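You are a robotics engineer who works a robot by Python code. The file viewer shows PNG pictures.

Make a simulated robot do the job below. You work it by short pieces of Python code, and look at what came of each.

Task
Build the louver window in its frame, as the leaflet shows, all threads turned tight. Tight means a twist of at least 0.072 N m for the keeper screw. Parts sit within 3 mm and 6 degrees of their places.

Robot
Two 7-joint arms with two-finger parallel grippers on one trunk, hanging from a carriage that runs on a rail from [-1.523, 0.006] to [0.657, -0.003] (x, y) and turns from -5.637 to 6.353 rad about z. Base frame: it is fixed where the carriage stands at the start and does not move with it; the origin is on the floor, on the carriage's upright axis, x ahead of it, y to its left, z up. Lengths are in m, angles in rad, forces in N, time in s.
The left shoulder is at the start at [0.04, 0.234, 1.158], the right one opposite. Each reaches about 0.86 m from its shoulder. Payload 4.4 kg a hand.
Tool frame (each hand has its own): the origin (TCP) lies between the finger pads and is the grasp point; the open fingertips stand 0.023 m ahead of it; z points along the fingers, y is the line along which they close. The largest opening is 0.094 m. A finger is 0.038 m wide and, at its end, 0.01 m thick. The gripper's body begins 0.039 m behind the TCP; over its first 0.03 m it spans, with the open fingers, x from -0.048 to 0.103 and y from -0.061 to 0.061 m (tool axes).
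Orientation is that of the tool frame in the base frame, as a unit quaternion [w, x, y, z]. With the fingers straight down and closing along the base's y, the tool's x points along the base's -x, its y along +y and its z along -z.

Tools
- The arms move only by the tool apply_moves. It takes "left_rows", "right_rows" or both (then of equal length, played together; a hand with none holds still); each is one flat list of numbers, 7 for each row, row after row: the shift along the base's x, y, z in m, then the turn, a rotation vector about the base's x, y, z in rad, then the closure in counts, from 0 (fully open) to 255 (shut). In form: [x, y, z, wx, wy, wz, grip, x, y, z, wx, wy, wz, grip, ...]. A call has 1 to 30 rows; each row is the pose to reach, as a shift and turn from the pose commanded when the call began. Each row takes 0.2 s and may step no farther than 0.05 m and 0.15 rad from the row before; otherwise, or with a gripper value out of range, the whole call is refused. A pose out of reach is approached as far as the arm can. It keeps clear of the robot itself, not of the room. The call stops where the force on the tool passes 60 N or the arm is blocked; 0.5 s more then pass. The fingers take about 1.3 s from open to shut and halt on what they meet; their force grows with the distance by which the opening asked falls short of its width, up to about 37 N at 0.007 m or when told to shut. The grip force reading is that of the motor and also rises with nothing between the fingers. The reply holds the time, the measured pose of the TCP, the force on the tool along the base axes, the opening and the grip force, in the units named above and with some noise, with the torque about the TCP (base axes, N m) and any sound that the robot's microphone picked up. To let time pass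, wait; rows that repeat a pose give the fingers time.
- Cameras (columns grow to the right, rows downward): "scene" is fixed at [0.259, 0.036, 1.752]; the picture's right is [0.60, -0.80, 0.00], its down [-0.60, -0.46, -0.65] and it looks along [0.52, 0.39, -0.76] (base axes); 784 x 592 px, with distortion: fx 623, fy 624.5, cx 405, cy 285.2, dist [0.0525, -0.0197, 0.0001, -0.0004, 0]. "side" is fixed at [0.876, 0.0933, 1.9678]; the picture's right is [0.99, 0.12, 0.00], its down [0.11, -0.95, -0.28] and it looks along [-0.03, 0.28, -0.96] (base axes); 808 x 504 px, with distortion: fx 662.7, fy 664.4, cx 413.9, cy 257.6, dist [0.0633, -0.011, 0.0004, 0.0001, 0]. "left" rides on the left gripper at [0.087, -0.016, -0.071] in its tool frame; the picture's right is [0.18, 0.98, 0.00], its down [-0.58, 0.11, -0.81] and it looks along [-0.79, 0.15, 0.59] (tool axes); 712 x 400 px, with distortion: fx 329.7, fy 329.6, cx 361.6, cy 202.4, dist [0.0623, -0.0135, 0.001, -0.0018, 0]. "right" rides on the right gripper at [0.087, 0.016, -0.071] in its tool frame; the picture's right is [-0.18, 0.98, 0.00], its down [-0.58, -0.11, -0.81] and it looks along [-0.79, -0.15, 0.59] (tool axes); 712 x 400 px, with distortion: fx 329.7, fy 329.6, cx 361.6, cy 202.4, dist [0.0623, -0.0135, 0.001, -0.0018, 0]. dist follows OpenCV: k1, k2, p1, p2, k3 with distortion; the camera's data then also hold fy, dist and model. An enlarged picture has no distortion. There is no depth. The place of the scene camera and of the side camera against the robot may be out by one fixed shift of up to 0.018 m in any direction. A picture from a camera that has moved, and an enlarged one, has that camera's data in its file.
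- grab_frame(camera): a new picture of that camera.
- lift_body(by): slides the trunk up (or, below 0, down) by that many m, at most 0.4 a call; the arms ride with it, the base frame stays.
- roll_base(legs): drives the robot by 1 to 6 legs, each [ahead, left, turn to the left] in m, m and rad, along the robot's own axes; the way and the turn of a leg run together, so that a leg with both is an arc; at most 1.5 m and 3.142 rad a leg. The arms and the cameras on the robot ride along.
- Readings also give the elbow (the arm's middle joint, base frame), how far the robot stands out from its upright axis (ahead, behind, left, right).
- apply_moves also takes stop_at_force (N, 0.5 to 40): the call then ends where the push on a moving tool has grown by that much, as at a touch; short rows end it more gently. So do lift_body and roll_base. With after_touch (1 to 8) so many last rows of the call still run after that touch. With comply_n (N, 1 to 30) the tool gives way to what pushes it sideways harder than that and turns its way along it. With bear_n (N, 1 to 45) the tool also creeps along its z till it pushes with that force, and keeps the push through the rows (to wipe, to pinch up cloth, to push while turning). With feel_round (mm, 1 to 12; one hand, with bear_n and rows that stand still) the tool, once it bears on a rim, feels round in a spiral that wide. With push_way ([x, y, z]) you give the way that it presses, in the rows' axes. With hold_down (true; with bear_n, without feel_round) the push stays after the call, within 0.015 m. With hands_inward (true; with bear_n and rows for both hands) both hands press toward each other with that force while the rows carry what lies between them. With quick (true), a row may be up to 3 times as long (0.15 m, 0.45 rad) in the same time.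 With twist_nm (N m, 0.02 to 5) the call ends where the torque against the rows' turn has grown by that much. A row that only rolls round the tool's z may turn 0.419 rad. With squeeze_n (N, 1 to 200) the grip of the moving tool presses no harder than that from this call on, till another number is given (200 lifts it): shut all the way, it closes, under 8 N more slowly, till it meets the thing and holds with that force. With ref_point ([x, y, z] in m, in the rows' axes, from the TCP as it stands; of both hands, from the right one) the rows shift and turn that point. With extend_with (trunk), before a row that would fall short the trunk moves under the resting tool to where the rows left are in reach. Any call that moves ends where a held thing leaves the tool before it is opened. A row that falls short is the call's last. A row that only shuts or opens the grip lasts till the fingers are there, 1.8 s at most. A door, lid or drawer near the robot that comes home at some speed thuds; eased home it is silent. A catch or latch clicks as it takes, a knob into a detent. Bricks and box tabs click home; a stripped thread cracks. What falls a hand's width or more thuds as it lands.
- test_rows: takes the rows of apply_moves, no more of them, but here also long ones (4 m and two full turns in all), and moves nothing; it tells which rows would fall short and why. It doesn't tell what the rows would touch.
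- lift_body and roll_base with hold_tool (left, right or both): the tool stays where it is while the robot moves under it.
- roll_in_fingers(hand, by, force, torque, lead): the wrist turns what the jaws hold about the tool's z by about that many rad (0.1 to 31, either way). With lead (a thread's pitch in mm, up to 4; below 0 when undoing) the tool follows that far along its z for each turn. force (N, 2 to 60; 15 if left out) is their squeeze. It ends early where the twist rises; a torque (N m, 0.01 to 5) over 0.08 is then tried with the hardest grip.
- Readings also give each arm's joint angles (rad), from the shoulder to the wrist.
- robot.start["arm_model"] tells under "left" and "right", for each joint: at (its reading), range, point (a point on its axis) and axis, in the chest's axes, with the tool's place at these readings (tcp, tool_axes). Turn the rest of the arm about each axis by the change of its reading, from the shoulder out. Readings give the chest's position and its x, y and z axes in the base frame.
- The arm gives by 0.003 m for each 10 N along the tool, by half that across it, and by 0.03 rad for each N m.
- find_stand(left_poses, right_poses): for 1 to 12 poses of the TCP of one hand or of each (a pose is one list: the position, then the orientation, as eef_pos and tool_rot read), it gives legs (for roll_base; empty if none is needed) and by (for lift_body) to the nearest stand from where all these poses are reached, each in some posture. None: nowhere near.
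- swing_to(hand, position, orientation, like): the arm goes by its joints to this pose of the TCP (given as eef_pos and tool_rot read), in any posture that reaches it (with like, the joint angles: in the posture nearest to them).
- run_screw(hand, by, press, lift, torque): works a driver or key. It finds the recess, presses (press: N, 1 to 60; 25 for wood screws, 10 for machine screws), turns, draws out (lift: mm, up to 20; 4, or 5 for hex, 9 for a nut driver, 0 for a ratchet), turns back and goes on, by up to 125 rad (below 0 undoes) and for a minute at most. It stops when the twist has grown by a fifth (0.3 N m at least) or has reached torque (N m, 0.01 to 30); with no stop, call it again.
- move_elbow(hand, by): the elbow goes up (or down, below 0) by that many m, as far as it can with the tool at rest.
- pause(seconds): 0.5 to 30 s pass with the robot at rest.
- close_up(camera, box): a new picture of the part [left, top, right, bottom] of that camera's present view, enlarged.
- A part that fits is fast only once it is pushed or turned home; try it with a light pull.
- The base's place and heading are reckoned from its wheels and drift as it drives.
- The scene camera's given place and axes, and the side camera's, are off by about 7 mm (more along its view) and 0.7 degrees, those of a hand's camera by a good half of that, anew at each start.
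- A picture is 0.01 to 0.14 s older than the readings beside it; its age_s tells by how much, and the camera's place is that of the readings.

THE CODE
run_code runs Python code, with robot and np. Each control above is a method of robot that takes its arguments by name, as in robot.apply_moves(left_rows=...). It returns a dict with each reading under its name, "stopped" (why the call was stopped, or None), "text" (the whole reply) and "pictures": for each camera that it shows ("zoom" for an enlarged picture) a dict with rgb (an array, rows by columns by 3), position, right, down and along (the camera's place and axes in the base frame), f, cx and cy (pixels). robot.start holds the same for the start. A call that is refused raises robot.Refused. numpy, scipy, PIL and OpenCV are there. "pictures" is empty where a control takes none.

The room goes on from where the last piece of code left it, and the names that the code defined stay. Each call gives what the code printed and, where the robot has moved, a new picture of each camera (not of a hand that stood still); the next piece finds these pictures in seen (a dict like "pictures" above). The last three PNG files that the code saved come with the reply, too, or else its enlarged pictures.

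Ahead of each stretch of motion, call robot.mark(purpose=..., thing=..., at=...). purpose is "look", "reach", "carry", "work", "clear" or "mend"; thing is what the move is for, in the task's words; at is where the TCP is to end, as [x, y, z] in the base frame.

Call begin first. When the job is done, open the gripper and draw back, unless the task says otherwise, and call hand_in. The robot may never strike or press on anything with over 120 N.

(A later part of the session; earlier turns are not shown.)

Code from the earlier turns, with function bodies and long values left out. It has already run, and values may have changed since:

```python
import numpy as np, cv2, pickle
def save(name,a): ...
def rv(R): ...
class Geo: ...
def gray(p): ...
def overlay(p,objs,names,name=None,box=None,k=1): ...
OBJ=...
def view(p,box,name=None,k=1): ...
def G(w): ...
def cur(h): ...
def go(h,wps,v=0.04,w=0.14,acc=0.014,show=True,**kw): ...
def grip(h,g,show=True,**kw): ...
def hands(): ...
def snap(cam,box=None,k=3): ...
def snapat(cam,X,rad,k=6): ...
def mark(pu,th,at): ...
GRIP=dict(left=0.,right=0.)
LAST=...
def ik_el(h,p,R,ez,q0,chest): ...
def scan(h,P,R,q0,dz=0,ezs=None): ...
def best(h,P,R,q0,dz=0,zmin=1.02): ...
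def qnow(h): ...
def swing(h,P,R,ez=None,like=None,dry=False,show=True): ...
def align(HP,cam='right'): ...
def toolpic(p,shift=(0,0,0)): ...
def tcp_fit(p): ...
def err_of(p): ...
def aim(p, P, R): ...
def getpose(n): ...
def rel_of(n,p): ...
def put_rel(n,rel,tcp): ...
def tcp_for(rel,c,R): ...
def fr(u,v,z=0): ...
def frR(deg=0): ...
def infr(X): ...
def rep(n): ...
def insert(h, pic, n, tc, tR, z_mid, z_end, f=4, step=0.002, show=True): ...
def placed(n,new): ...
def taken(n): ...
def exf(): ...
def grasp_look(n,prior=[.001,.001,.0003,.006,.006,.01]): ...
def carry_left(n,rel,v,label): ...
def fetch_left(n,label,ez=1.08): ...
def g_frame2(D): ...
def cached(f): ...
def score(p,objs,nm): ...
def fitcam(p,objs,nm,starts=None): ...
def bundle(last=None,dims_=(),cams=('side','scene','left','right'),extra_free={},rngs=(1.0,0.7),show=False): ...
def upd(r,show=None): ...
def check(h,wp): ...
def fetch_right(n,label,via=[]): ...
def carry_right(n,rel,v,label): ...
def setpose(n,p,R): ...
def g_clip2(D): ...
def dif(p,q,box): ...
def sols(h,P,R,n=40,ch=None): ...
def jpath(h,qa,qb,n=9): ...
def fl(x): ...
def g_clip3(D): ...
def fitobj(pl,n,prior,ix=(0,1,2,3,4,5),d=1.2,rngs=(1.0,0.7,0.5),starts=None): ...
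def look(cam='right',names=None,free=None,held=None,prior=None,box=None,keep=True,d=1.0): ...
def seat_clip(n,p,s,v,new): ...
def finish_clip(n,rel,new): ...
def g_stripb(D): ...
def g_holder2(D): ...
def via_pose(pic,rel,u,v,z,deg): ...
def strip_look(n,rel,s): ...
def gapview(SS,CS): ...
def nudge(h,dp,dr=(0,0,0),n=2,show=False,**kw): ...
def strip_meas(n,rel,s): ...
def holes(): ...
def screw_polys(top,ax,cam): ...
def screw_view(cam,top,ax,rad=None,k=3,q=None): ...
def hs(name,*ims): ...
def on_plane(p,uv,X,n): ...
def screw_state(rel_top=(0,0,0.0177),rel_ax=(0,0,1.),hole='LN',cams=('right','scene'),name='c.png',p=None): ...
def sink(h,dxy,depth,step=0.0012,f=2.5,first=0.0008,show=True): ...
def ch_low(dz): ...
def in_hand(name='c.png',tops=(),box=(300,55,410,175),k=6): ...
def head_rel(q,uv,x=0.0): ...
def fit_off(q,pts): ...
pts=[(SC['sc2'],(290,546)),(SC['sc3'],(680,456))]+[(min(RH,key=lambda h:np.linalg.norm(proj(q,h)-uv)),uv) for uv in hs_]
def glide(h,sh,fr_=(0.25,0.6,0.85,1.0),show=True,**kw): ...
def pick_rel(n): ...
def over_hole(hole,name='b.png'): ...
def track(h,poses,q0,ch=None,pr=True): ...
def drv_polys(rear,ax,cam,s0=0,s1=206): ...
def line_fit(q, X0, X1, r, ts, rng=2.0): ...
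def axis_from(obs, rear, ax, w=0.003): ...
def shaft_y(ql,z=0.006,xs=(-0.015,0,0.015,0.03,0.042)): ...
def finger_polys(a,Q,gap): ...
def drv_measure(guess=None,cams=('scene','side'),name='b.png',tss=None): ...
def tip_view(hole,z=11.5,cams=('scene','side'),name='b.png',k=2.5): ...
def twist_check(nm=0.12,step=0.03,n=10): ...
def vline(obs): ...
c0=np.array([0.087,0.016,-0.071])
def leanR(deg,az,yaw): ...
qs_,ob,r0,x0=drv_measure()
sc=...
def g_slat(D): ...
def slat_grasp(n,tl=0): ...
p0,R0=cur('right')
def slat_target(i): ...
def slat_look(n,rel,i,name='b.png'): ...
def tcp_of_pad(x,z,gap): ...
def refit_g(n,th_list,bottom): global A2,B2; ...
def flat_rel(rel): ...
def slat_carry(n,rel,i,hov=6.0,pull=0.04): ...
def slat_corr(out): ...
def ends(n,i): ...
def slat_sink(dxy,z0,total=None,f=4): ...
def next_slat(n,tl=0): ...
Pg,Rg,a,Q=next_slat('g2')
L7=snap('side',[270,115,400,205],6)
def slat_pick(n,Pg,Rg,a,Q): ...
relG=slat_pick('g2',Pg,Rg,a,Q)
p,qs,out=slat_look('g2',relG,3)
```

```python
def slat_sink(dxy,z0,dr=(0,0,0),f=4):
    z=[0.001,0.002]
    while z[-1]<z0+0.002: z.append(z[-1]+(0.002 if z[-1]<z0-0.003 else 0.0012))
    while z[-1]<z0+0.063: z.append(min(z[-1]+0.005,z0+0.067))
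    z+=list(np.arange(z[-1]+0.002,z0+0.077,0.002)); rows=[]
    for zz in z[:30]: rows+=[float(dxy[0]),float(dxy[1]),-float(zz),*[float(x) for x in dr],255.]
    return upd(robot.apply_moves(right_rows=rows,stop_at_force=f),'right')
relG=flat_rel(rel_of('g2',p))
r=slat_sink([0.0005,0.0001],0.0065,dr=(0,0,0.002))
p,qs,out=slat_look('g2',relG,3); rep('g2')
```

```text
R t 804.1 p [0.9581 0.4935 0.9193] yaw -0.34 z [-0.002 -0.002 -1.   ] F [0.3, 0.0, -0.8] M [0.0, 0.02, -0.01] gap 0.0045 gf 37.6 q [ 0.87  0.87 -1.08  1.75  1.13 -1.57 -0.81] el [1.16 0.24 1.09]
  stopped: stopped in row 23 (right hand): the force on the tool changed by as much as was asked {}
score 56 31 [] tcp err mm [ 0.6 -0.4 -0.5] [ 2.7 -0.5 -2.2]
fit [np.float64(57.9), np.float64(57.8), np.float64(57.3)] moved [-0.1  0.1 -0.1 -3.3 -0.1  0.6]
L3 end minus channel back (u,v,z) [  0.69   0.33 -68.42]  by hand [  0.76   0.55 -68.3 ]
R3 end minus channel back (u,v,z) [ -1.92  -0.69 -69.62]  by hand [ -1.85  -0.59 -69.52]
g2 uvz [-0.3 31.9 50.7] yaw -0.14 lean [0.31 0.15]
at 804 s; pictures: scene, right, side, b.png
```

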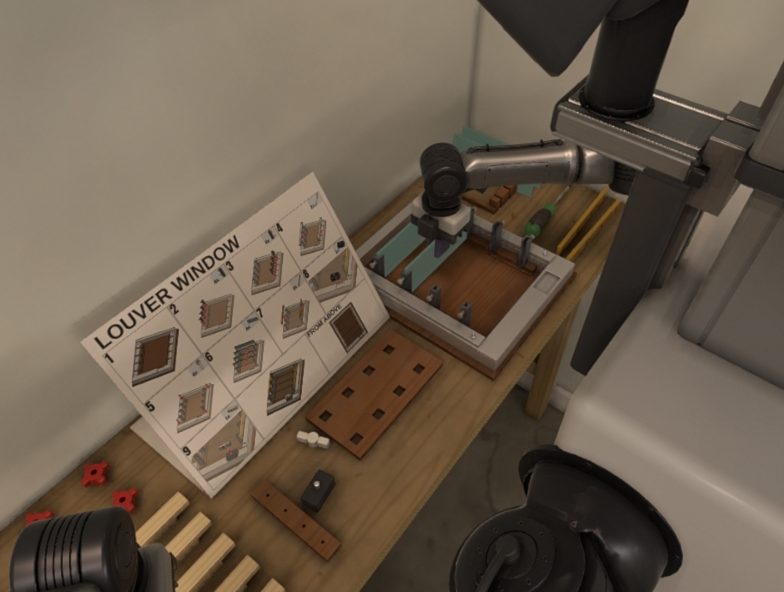

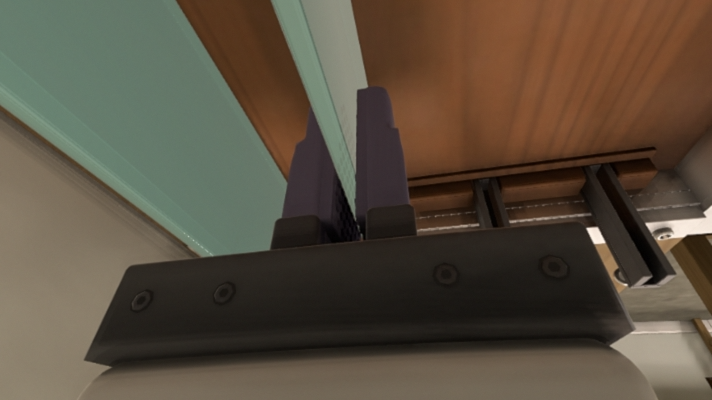

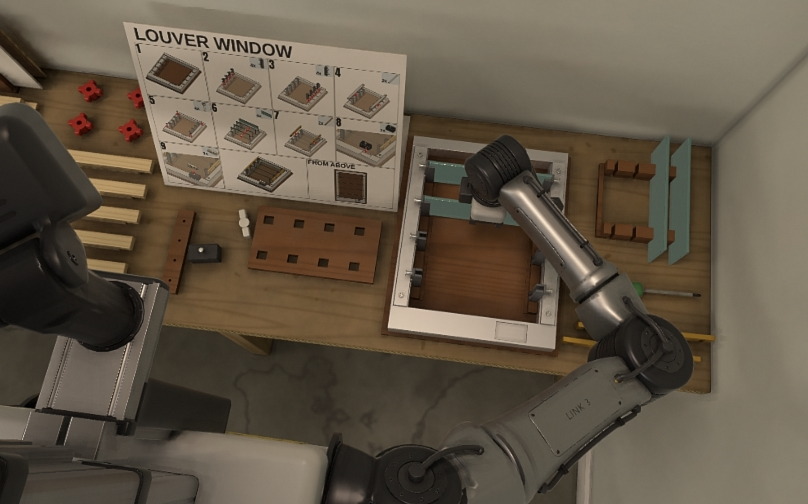

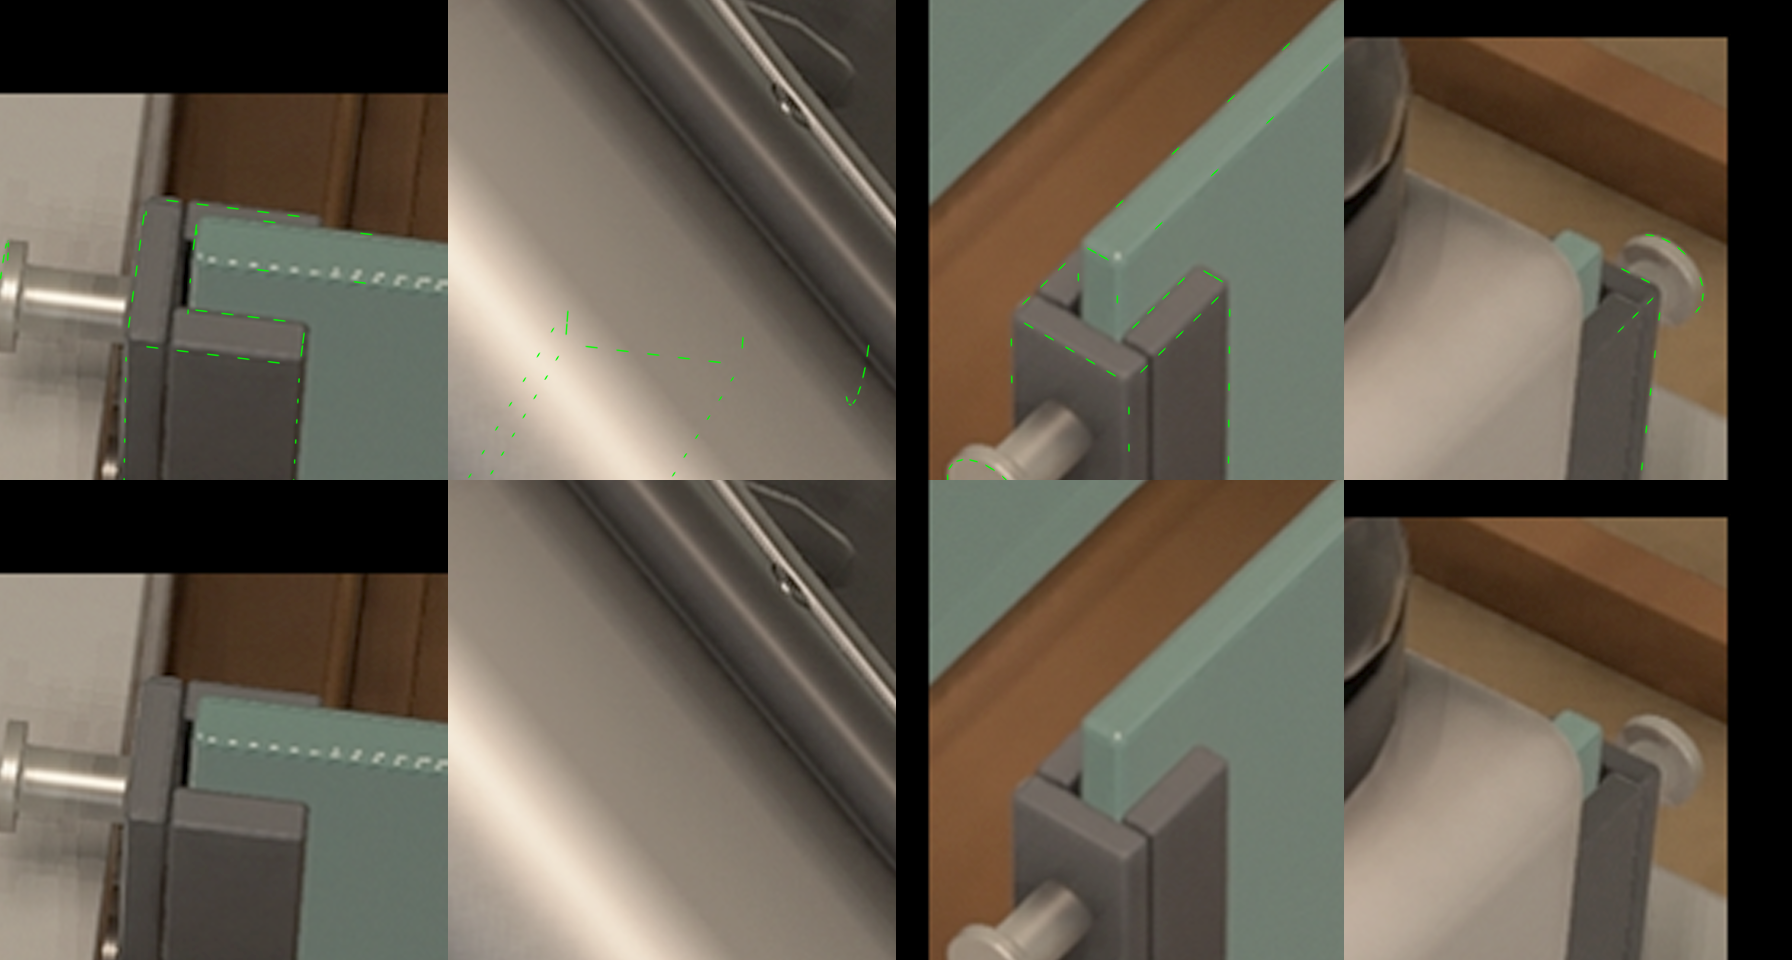

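```python
def settle_g(n):
    c,_=getpose(n); x=OBJ[n][1]; x[2]=fr(0,0,49.9)[2]; x[3]=0; x[4]=0
settle_g('g2')
Pg,Rg,a,Q=next_slat('g3')
assert np.linalg.norm((Pg-a)[:2])<0.004
relG=slat_pick('g3',Pg,Rg,a,Q)
slat_carry('g3',relG,2,pull=0.035)
p,qs,out=slat_look('g3',relG,2); print(slat_corr(out))
```

```text
R t 808.8 p [1.2571 0.5592 0.9476] yaw -90.16 z [ 0.006 -0.006 -1.   ] F [0.6, 0.6, 0.7] M [-0.01, -0.02, -0.01] gap 0.0175 gf 0.0 q [ 0.98  0.91 -0.84  0.88  1.14 -1.54 -0.16] el [1.17 0.24 1.14]
score 13 13 [] tcp err mm [ 0.4  0.3 -0.4] [ 0.8 -0.1 -1.9]
to go [  0.    0.5 -42.9] [ 4.8  5.8 -0.4]
R t 810.3 p [1.2575 0.5617 0.9038] yaw -90.16 z [-0.007 -0.001 -1.   ] F [0.5, 0.4, 0.0] M [-0.04, 0.0, 0.01] gap 0.0175 gf 0.1 q [ 0.97  0.87 -0.89  0.78  1.18 -1.44 -0.21] el [1.16 0.26 1.12]
score 12 2 [] tcp err mm [ 0.3 -0.6  0. ] [-1.5 -0.8 -3.7]
rel [  1.2   0.3 -12.4] [ 2.5 -2.3 -1.4]
R t 811.2 p [1.2576 0.5617 0.9038] yaw -90.16 z [-0.007 -0.001 -1.   ] F [0.2, 0.6, 1.0] M [0.01, -0.06, 0.0] gap 0.0044 gf 36.9 q [ 0.97  0.87 -0.89  0.78  1.18 -1.44 -0.21] el [1.16 0.26 1.12]
  stopped: None {'right_mean force': [0.11, -0.07, 0.15]}
R t 813.2 p [1.2583 0.5609 0.9378] yaw -90.16 z [-0.006 -0.003 -1.   ] F [-0.7, 0.3, -1.3] M [-0.02, -0.02, -0.02] gap 0.0044 gf 37.4 q [ 0.99  0.91 -0.87  0.86  1.18 -1.51 -0.18] el [1.17 0.24 1.13]
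ends: x max 1.258 y max 0.663 z [0.881 0.916 0.945 0.944 0.944 0.945 0.945 0.945 0.945 0.943 0.931] x [1.257 1.256 1.211 1.145 1.081 1.02  0.964 0.915 0.874 0.857 0.855]
R t 817.8 p [0.9574 0.4279 0.9967] yaw -0.46 z [-0.004  0.    -1.   ] F [0.1, 0.4, -1.5] M [-0.04, -0.01, 0.01] gap 0.0044 gf 36.9 q [ 0.87  1.01 -0.99  2.07  1.24 -1.7  -0.65] el [1.19 0.21 1.13]
score 179 78 [] tcp err mm [-0.8  0.1 -1.1] [-0.1 -1.  -2.7]
fit [np.float64(76.4), np.float64(76.4), np.float64(76.3)] moved [-0.7  0.1  0.5 -3.   1.9  1.2]
L2 end minus channel back (u,v,z) [-0.98 -0.97  8.59]  by hand [-0.14 -0.75  7.91]
R2 end minus channel back (u,v,z) [-3.03 -1.54  6.97]  by hand [-2.18 -1.56  6.68]
(array([0.002 , 0.0012, 0.    ]), np.float64(0.00274776540994828))
at 818 s; pictures: scene, right, side, c.png, b.png
```

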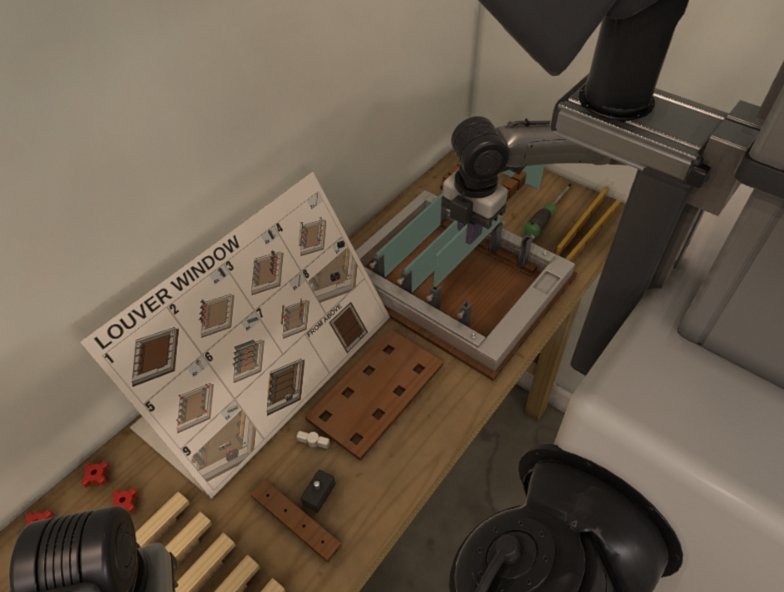

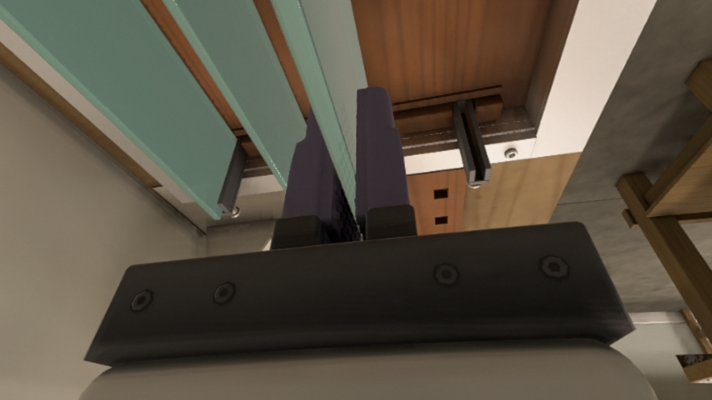

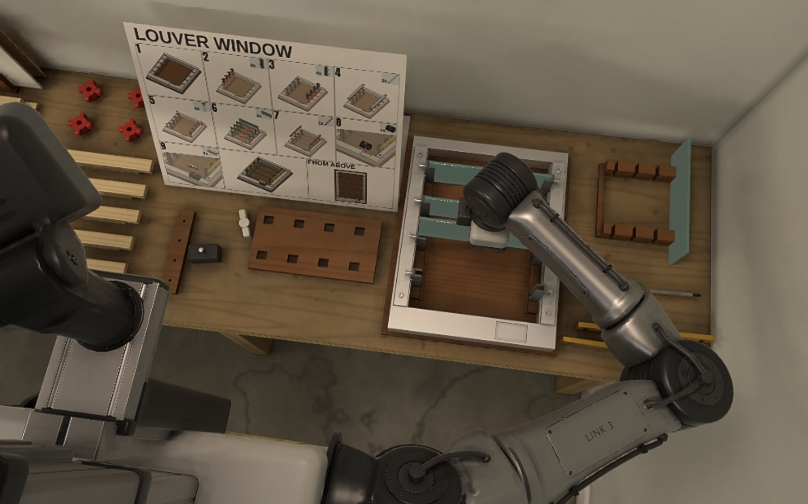

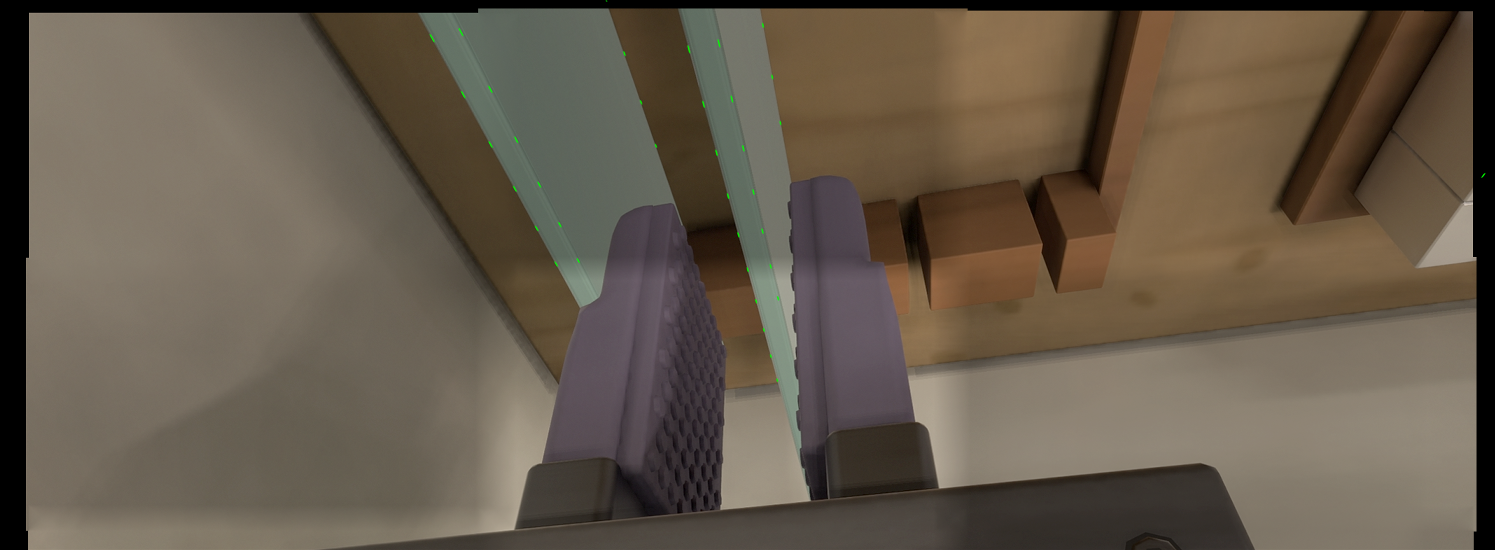

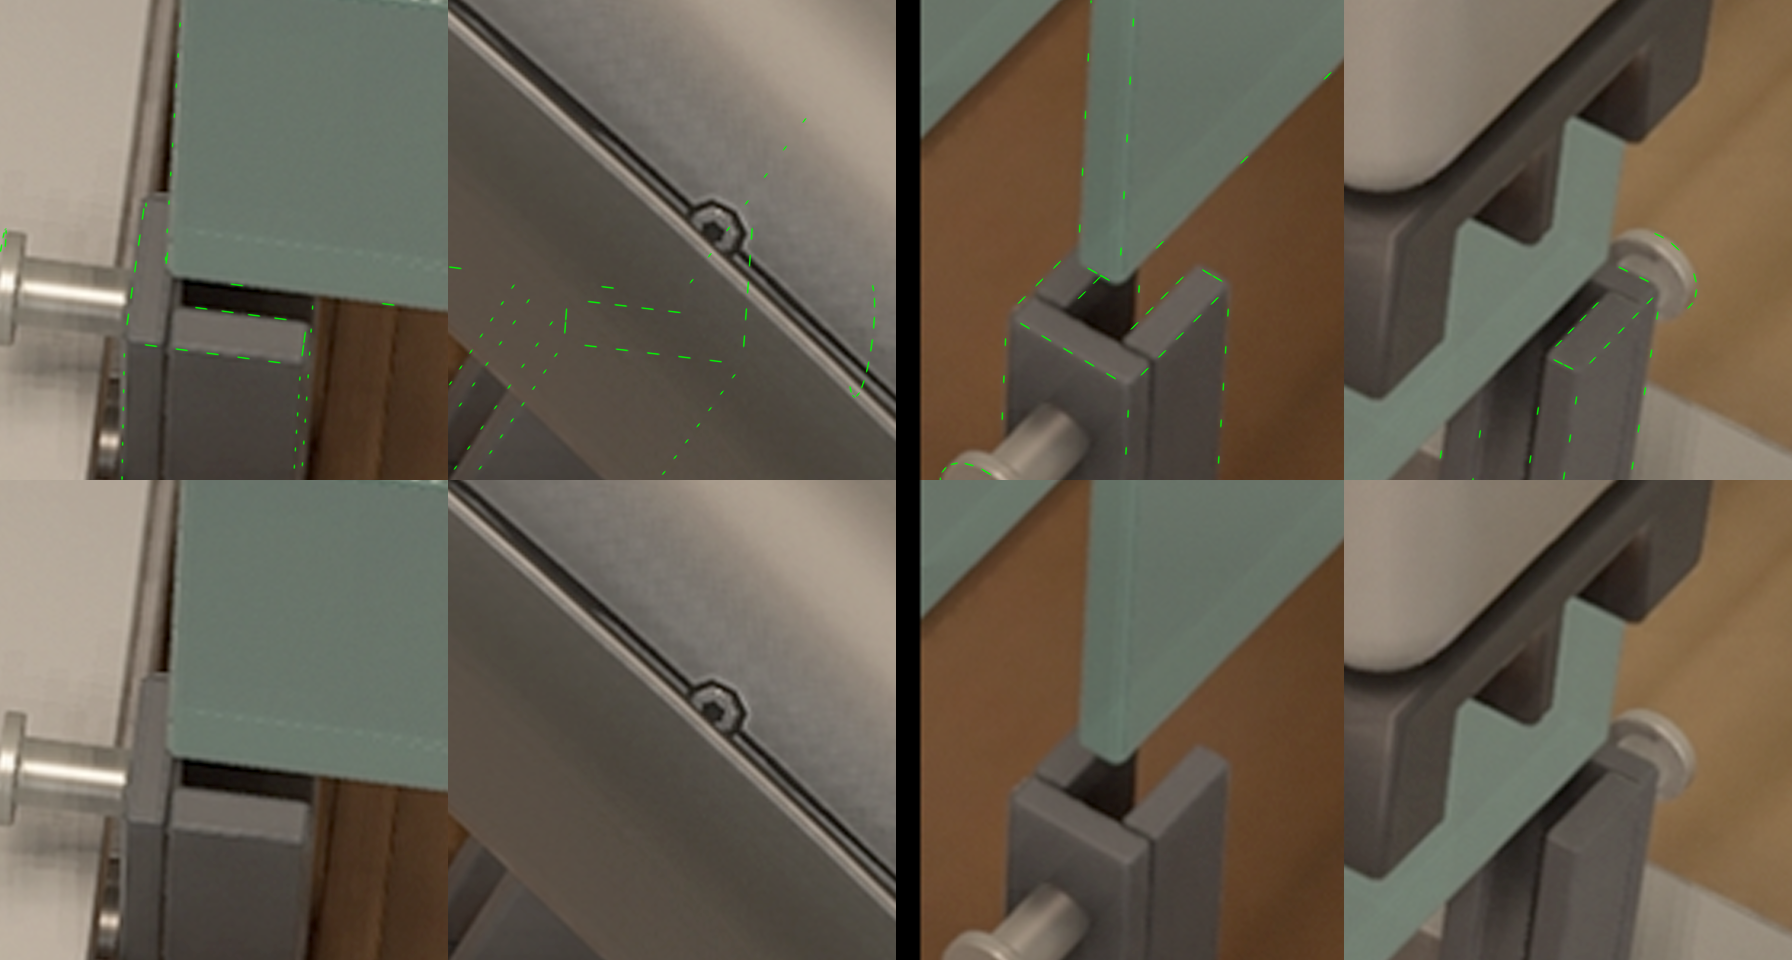

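```python
import inspect
print(cur('right'))
```

```text
(array([0.9574, 0.4279, 0.9967]), array([[ 1.   , -0.008, -0.004],
       [-0.008, -1.   ,  0.   ],
       [-0.004,  0.   , -1.   ]]))
at 818 s; pictures: none, as the robot has not moved
```

```python
relG=flat_rel(rel_of('g3',p))
mark('carry','glass slat',cur('right')[0]+[0.002,0.001,-0.078])
nudge('right',[0.0018,0.0011,-0.003],[0,0,0.003],n=1)
p,qs,out=slat_look('g3',relG,2); print(slat_corr(out))
```

```text
score 180 75 [] tcp err mm [ 1.2  0.4 -0.2] [ 0.8 -1.1 -3.1]
fit [np.float64(70.8), np.float64(70.7), np.float64(70.6)] moved [-0.1  0.1  0.  -3.3 -0.1  1.3]
L2 end minus channel back (u,v,z) [0.96 0.5  5.65]  by hand [1.01 0.74 5.63]
R2 end minus channel back (u,v,z) [-1.08 -0.13  4.06]  by hand [-1.03 -0.16  4.01]
(array([ 0.0001, -0.0002,  0.    ]), np.float64(0.003034179101288076))
at 818 s; pictures: scene, side, b.png
```

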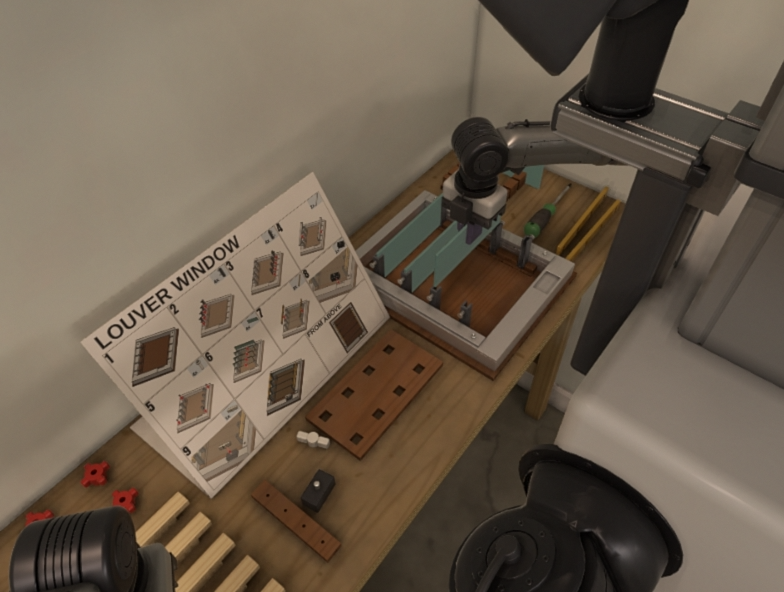

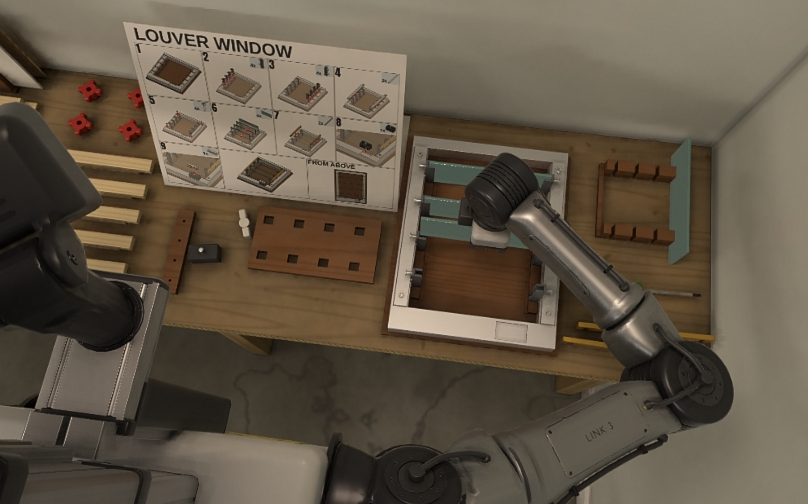

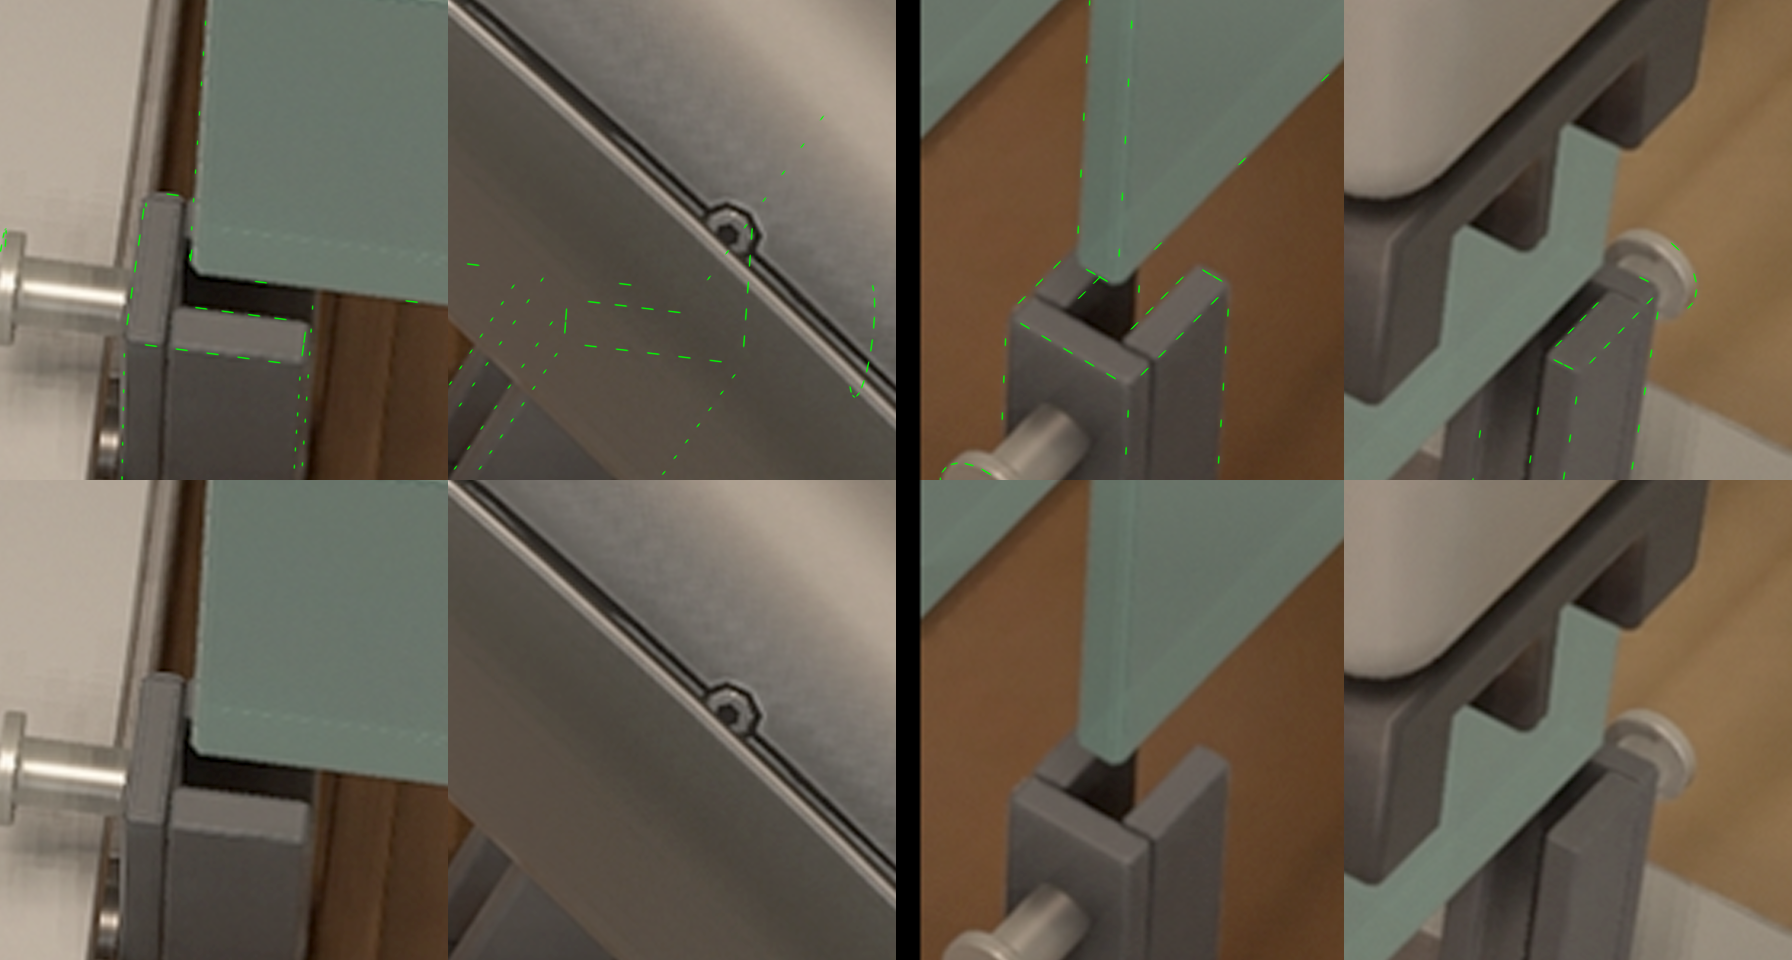

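```python
dxy,dy=slat_corr(out)
r=slat_sink(dxy[:2]+np.array([-0.0003,0]),0.0041,dr=(0,-0.005,0.002))
print(r['stopped']); p,qs,out=slat_look('g3',relG,2)
```

```text
R t 823.4 p [0.9576 0.4288 0.9185] yaw -0.11 z [-0.002  0.    -1.   ] F [0.1, 0.6, -0.1] M [0.02, 0.01, -0.02] gap 0.0044 gf 37.6 q [ 0.75  0.98 -1.05  1.98  1.11 -1.56 -0.71] el [1.19 0.2  1.1 ]
  stopped: stopped in row 23 (right hand): the force on the tool changed by as much as was asked {}
stopped in row 23 (right hand): the force on the tool changed by as much as was asked
score 44 38 [] tcp err mm [ 0.8  0.6 -0.1] [1.  1.4 0.7]
fit [np.float64(51.4), np.float64(51.3), np.float64(51.2)] moved [-0.1  0.2 -0.2 -4.1  0.8  0.4]
L2 end minus channel back (u,v,z) [  0.62  -0.41 -68.74]  by hand [  0.76  -0.21 -68.64]
R2 end minus channel back (u,v,z) [ -1.43   0.81 -70.63]  by hand [ -1.28   0.93 -70.36]
at 823 s; pictures: scene, right, side, b.png
```

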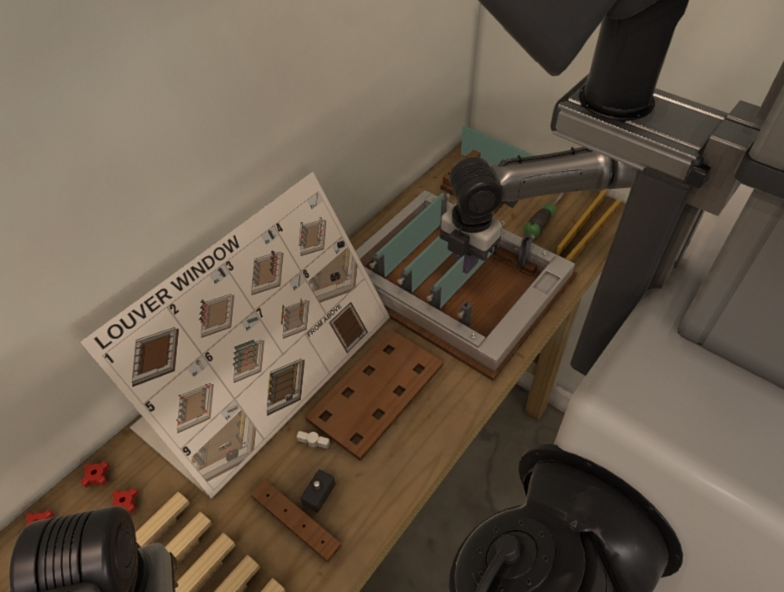

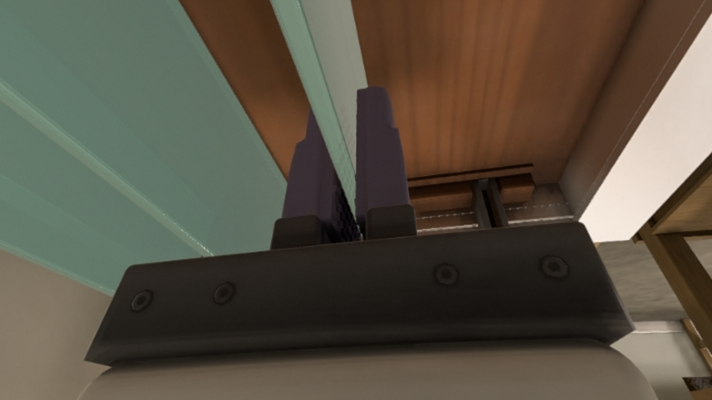

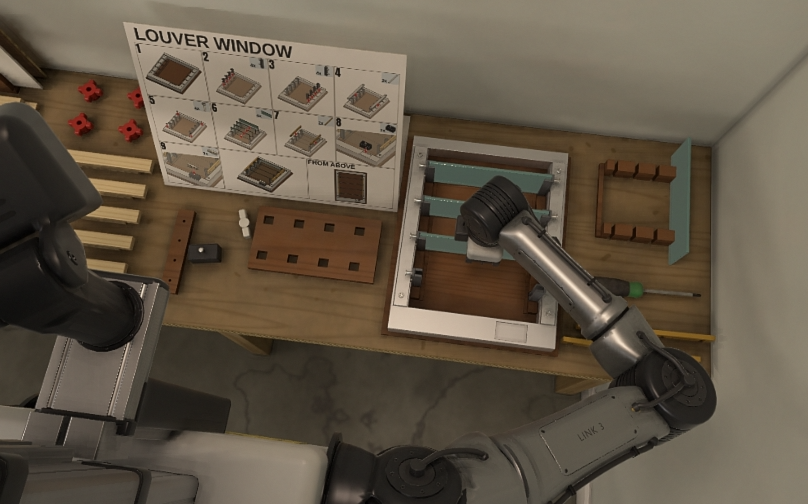

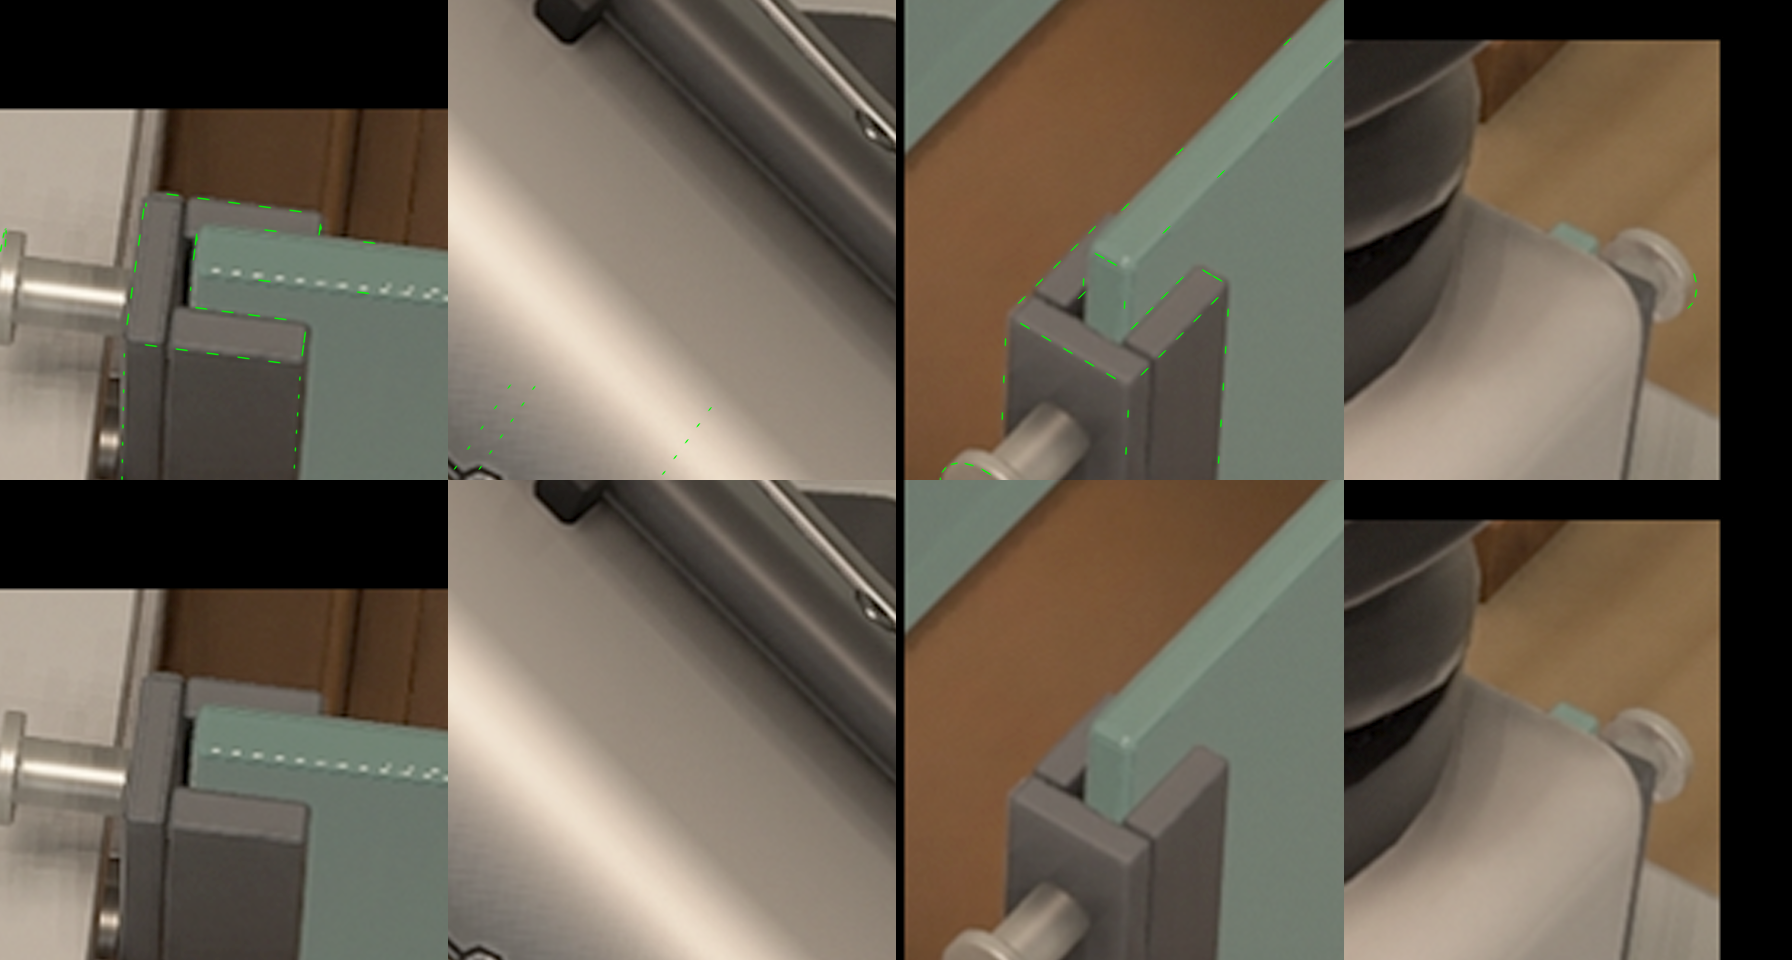

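```python
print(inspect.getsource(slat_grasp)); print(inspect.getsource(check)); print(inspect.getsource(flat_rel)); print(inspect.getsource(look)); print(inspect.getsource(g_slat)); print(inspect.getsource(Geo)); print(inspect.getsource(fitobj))
c0,R0=getpose('g4'); x0=OBJ['g4'][1].copy()
pts=np.array([c0+R0@np.array([sx*110,0,z])*1e-3 for sx in(-1,1) for z in(5,-80)])
qs=[snapat(c,pts,8) for c in('side','scene')]
for q in qs: q['there']=set(OBJ)
sc=fitobj(qs,'g4',[0.001,0.001,0.001,0.01,0.004,0.004],(0,1,2,3,4,5),d=0.7); print(sc[:3],((OBJ['g4'][1]-x0)*1e3).round(1),OBJ['g4'][1])
for tl in (0,6,12):
    Pg,Rg=slat_grasp('g4',tl); print(tl,Pg,Rg[:,2],Rg[:,0])
    p0,R0=cur('right'); Hh=Pg+[0,0,0.043+0.02*np.sin(np.radians(tl))]; zc=0.978
    wp=[(np.r_[p0[:2],zc],None,None,0.022,0.025),(np.r_[Hh[:2]+[-0.012,0],zc-0.005],Rg,G(0.018),0.02),(Hh,Rg,G(0.018),0,0.015)]
    check('right',wp+[(Pg,Rg)])
overlay(qs[0],OBJ,['g4','rack'],'a.png',None,1)
```

```text
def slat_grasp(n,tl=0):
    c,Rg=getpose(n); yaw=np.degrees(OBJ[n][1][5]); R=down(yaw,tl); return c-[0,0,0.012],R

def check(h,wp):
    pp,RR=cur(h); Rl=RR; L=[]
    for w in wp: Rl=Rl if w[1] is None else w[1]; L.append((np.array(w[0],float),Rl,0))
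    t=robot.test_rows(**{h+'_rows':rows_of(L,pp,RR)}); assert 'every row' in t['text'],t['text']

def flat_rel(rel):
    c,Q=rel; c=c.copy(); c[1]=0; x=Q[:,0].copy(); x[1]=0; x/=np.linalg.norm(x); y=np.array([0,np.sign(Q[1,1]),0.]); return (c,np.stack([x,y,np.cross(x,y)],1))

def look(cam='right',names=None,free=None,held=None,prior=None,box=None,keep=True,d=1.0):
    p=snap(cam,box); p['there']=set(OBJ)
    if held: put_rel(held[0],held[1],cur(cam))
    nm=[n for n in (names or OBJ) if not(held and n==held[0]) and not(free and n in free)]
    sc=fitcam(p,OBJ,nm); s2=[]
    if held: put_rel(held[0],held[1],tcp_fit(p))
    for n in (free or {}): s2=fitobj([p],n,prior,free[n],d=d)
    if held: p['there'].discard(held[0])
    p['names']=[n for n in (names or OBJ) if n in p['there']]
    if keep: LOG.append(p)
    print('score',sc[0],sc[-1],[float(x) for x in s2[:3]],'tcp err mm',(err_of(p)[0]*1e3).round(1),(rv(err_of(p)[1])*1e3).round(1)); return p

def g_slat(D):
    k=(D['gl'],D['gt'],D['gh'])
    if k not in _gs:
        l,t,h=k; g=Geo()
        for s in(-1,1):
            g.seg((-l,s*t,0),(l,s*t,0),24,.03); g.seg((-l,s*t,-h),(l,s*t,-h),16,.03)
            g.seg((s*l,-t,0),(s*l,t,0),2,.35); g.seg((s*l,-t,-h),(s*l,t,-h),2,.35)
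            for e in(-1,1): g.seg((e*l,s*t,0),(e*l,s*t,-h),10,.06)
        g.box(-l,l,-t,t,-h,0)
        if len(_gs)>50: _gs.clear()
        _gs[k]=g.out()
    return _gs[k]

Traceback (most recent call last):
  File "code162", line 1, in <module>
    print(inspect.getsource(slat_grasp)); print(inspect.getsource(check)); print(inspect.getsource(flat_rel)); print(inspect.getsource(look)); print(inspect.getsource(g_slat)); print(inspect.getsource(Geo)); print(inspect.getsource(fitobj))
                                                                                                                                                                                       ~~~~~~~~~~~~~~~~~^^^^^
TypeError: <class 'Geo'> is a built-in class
at 823 s; pictures: none, as the robot has not moved
```

```python
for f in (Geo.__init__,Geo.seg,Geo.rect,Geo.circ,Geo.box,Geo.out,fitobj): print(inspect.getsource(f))
c0,R0=getpose('g4'); x0=OBJ['g4'][1].copy()
pts=np.array([c0+R0@np.array([sx*110,0,z])*1e-3 for sx in(-1,1) for z in(5,-80)])
qs=[snapat(c,pts,8) for c in('side','scene')]
for q in qs: q['there']=set(OBJ)
sc=fitobj(qs,'g4',[0.001,0.001,0.001,0.01,0.004,0.004],(0,1,2,3,4,5),d=0.7); print(sc[:3],((OBJ['g4'][1]-x0)*1e3).round(1),OBJ['g4'][1])
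for tl in (0,6,12):
    Pg,Rg=slat_grasp('g4',tl); print(tl,Pg,Rg[:,2],Rg[:,0])
    p0,R0=cur('right'); Hh=Pg+[0,0,0.043+0.02*np.sin(np.radians(tl))]; zc=0.978
    wp=[(np.r_[p0[:2],zc],None,None,0.022,0.025),(np.r_[Hh[:2]+[-0.012,0],zc-0.005],Rg,G(0.018),0.02),(Hh,Rg,G(0.018),0,0.015)]
    try: check('right',wp+[(Pg,Rg)]); print('ok')
    except AssertionError as e: print(e)
overlay(qs[0],OBJ,['g4','rack'],'a.png',None,1)
```

```text
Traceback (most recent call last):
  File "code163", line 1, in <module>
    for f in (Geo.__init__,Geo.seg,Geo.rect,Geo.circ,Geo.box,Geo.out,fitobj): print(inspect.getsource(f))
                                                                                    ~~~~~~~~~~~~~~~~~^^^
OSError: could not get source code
at 823 s; pictures: none, as the robot has not moved
```

```python
c0,R0=getpose('g4'); x0=OBJ['g4'][1].copy()
pts=np.array([c0+R0@np.array([sx*110,0,z])*1e-3 for sx in(-1,1) for z in(5,-80)])
qs=[snapat(c,pts,8) for c in('side','scene')]
for q in qs: q['there']=set(OBJ)
sc=fitobj(qs,'g4',[0.001,0.001,0.001,0.01,0.004,0.004],(0,1,2,3,4,5),d=0.7); print(sc[:3],((OBJ['g4'][1]-x0)*1e3).round(1),OBJ['g4'][1])
for tl in (0,6,12):
    Pg,Rg=slat_grasp('g4',tl); print(tl,Pg,Rg[:,2],Rg[:,0])
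    p0,R0=cur('right'); Hh=Pg+[0,0,0.043+0.02*np.sin(np.radians(tl))]; zc=0.978
    wp=[(np.r_[p0[:2],zc],None,None,0.022,0.025),(np.r_[Hh[:2]+[-0.012,0],zc-0.005],Rg,G(0.018),0.02),(Hh,Rg,G(0.018),0,0.015)]
    try: check('right',wp+[(Pg,Rg)]); print('ok')
    except AssertionError as e: print(e)
overlay(qs[0],OBJ,['g4','rack'],'a.png',None,1)
```

```text
[np.float64(112.8), np.float64(112.1), np.float64(111.8)] [ 0.   0.1  0.1 -1.7 -0.2 -0.6] [ 1.2934  0.5597  0.9169 -0.0019  0.0034 -1.5768]
0 [1.2934 0.5597 0.9049] [ 0.  0. -1.] [-0.006 -1.     0.   ]
ok
6 [1.2934 0.5597 0.9049] [ 0.0006  0.1045 -0.9945] [-0.006  -0.9945 -0.1045]
ok
12 [1.2934 0.5597 0.9049] [ 0.0012  0.2079 -0.9781] [-0.0059 -0.9781 -0.2079]
ok
at 823 s; pictures: scene, side, a.png
```

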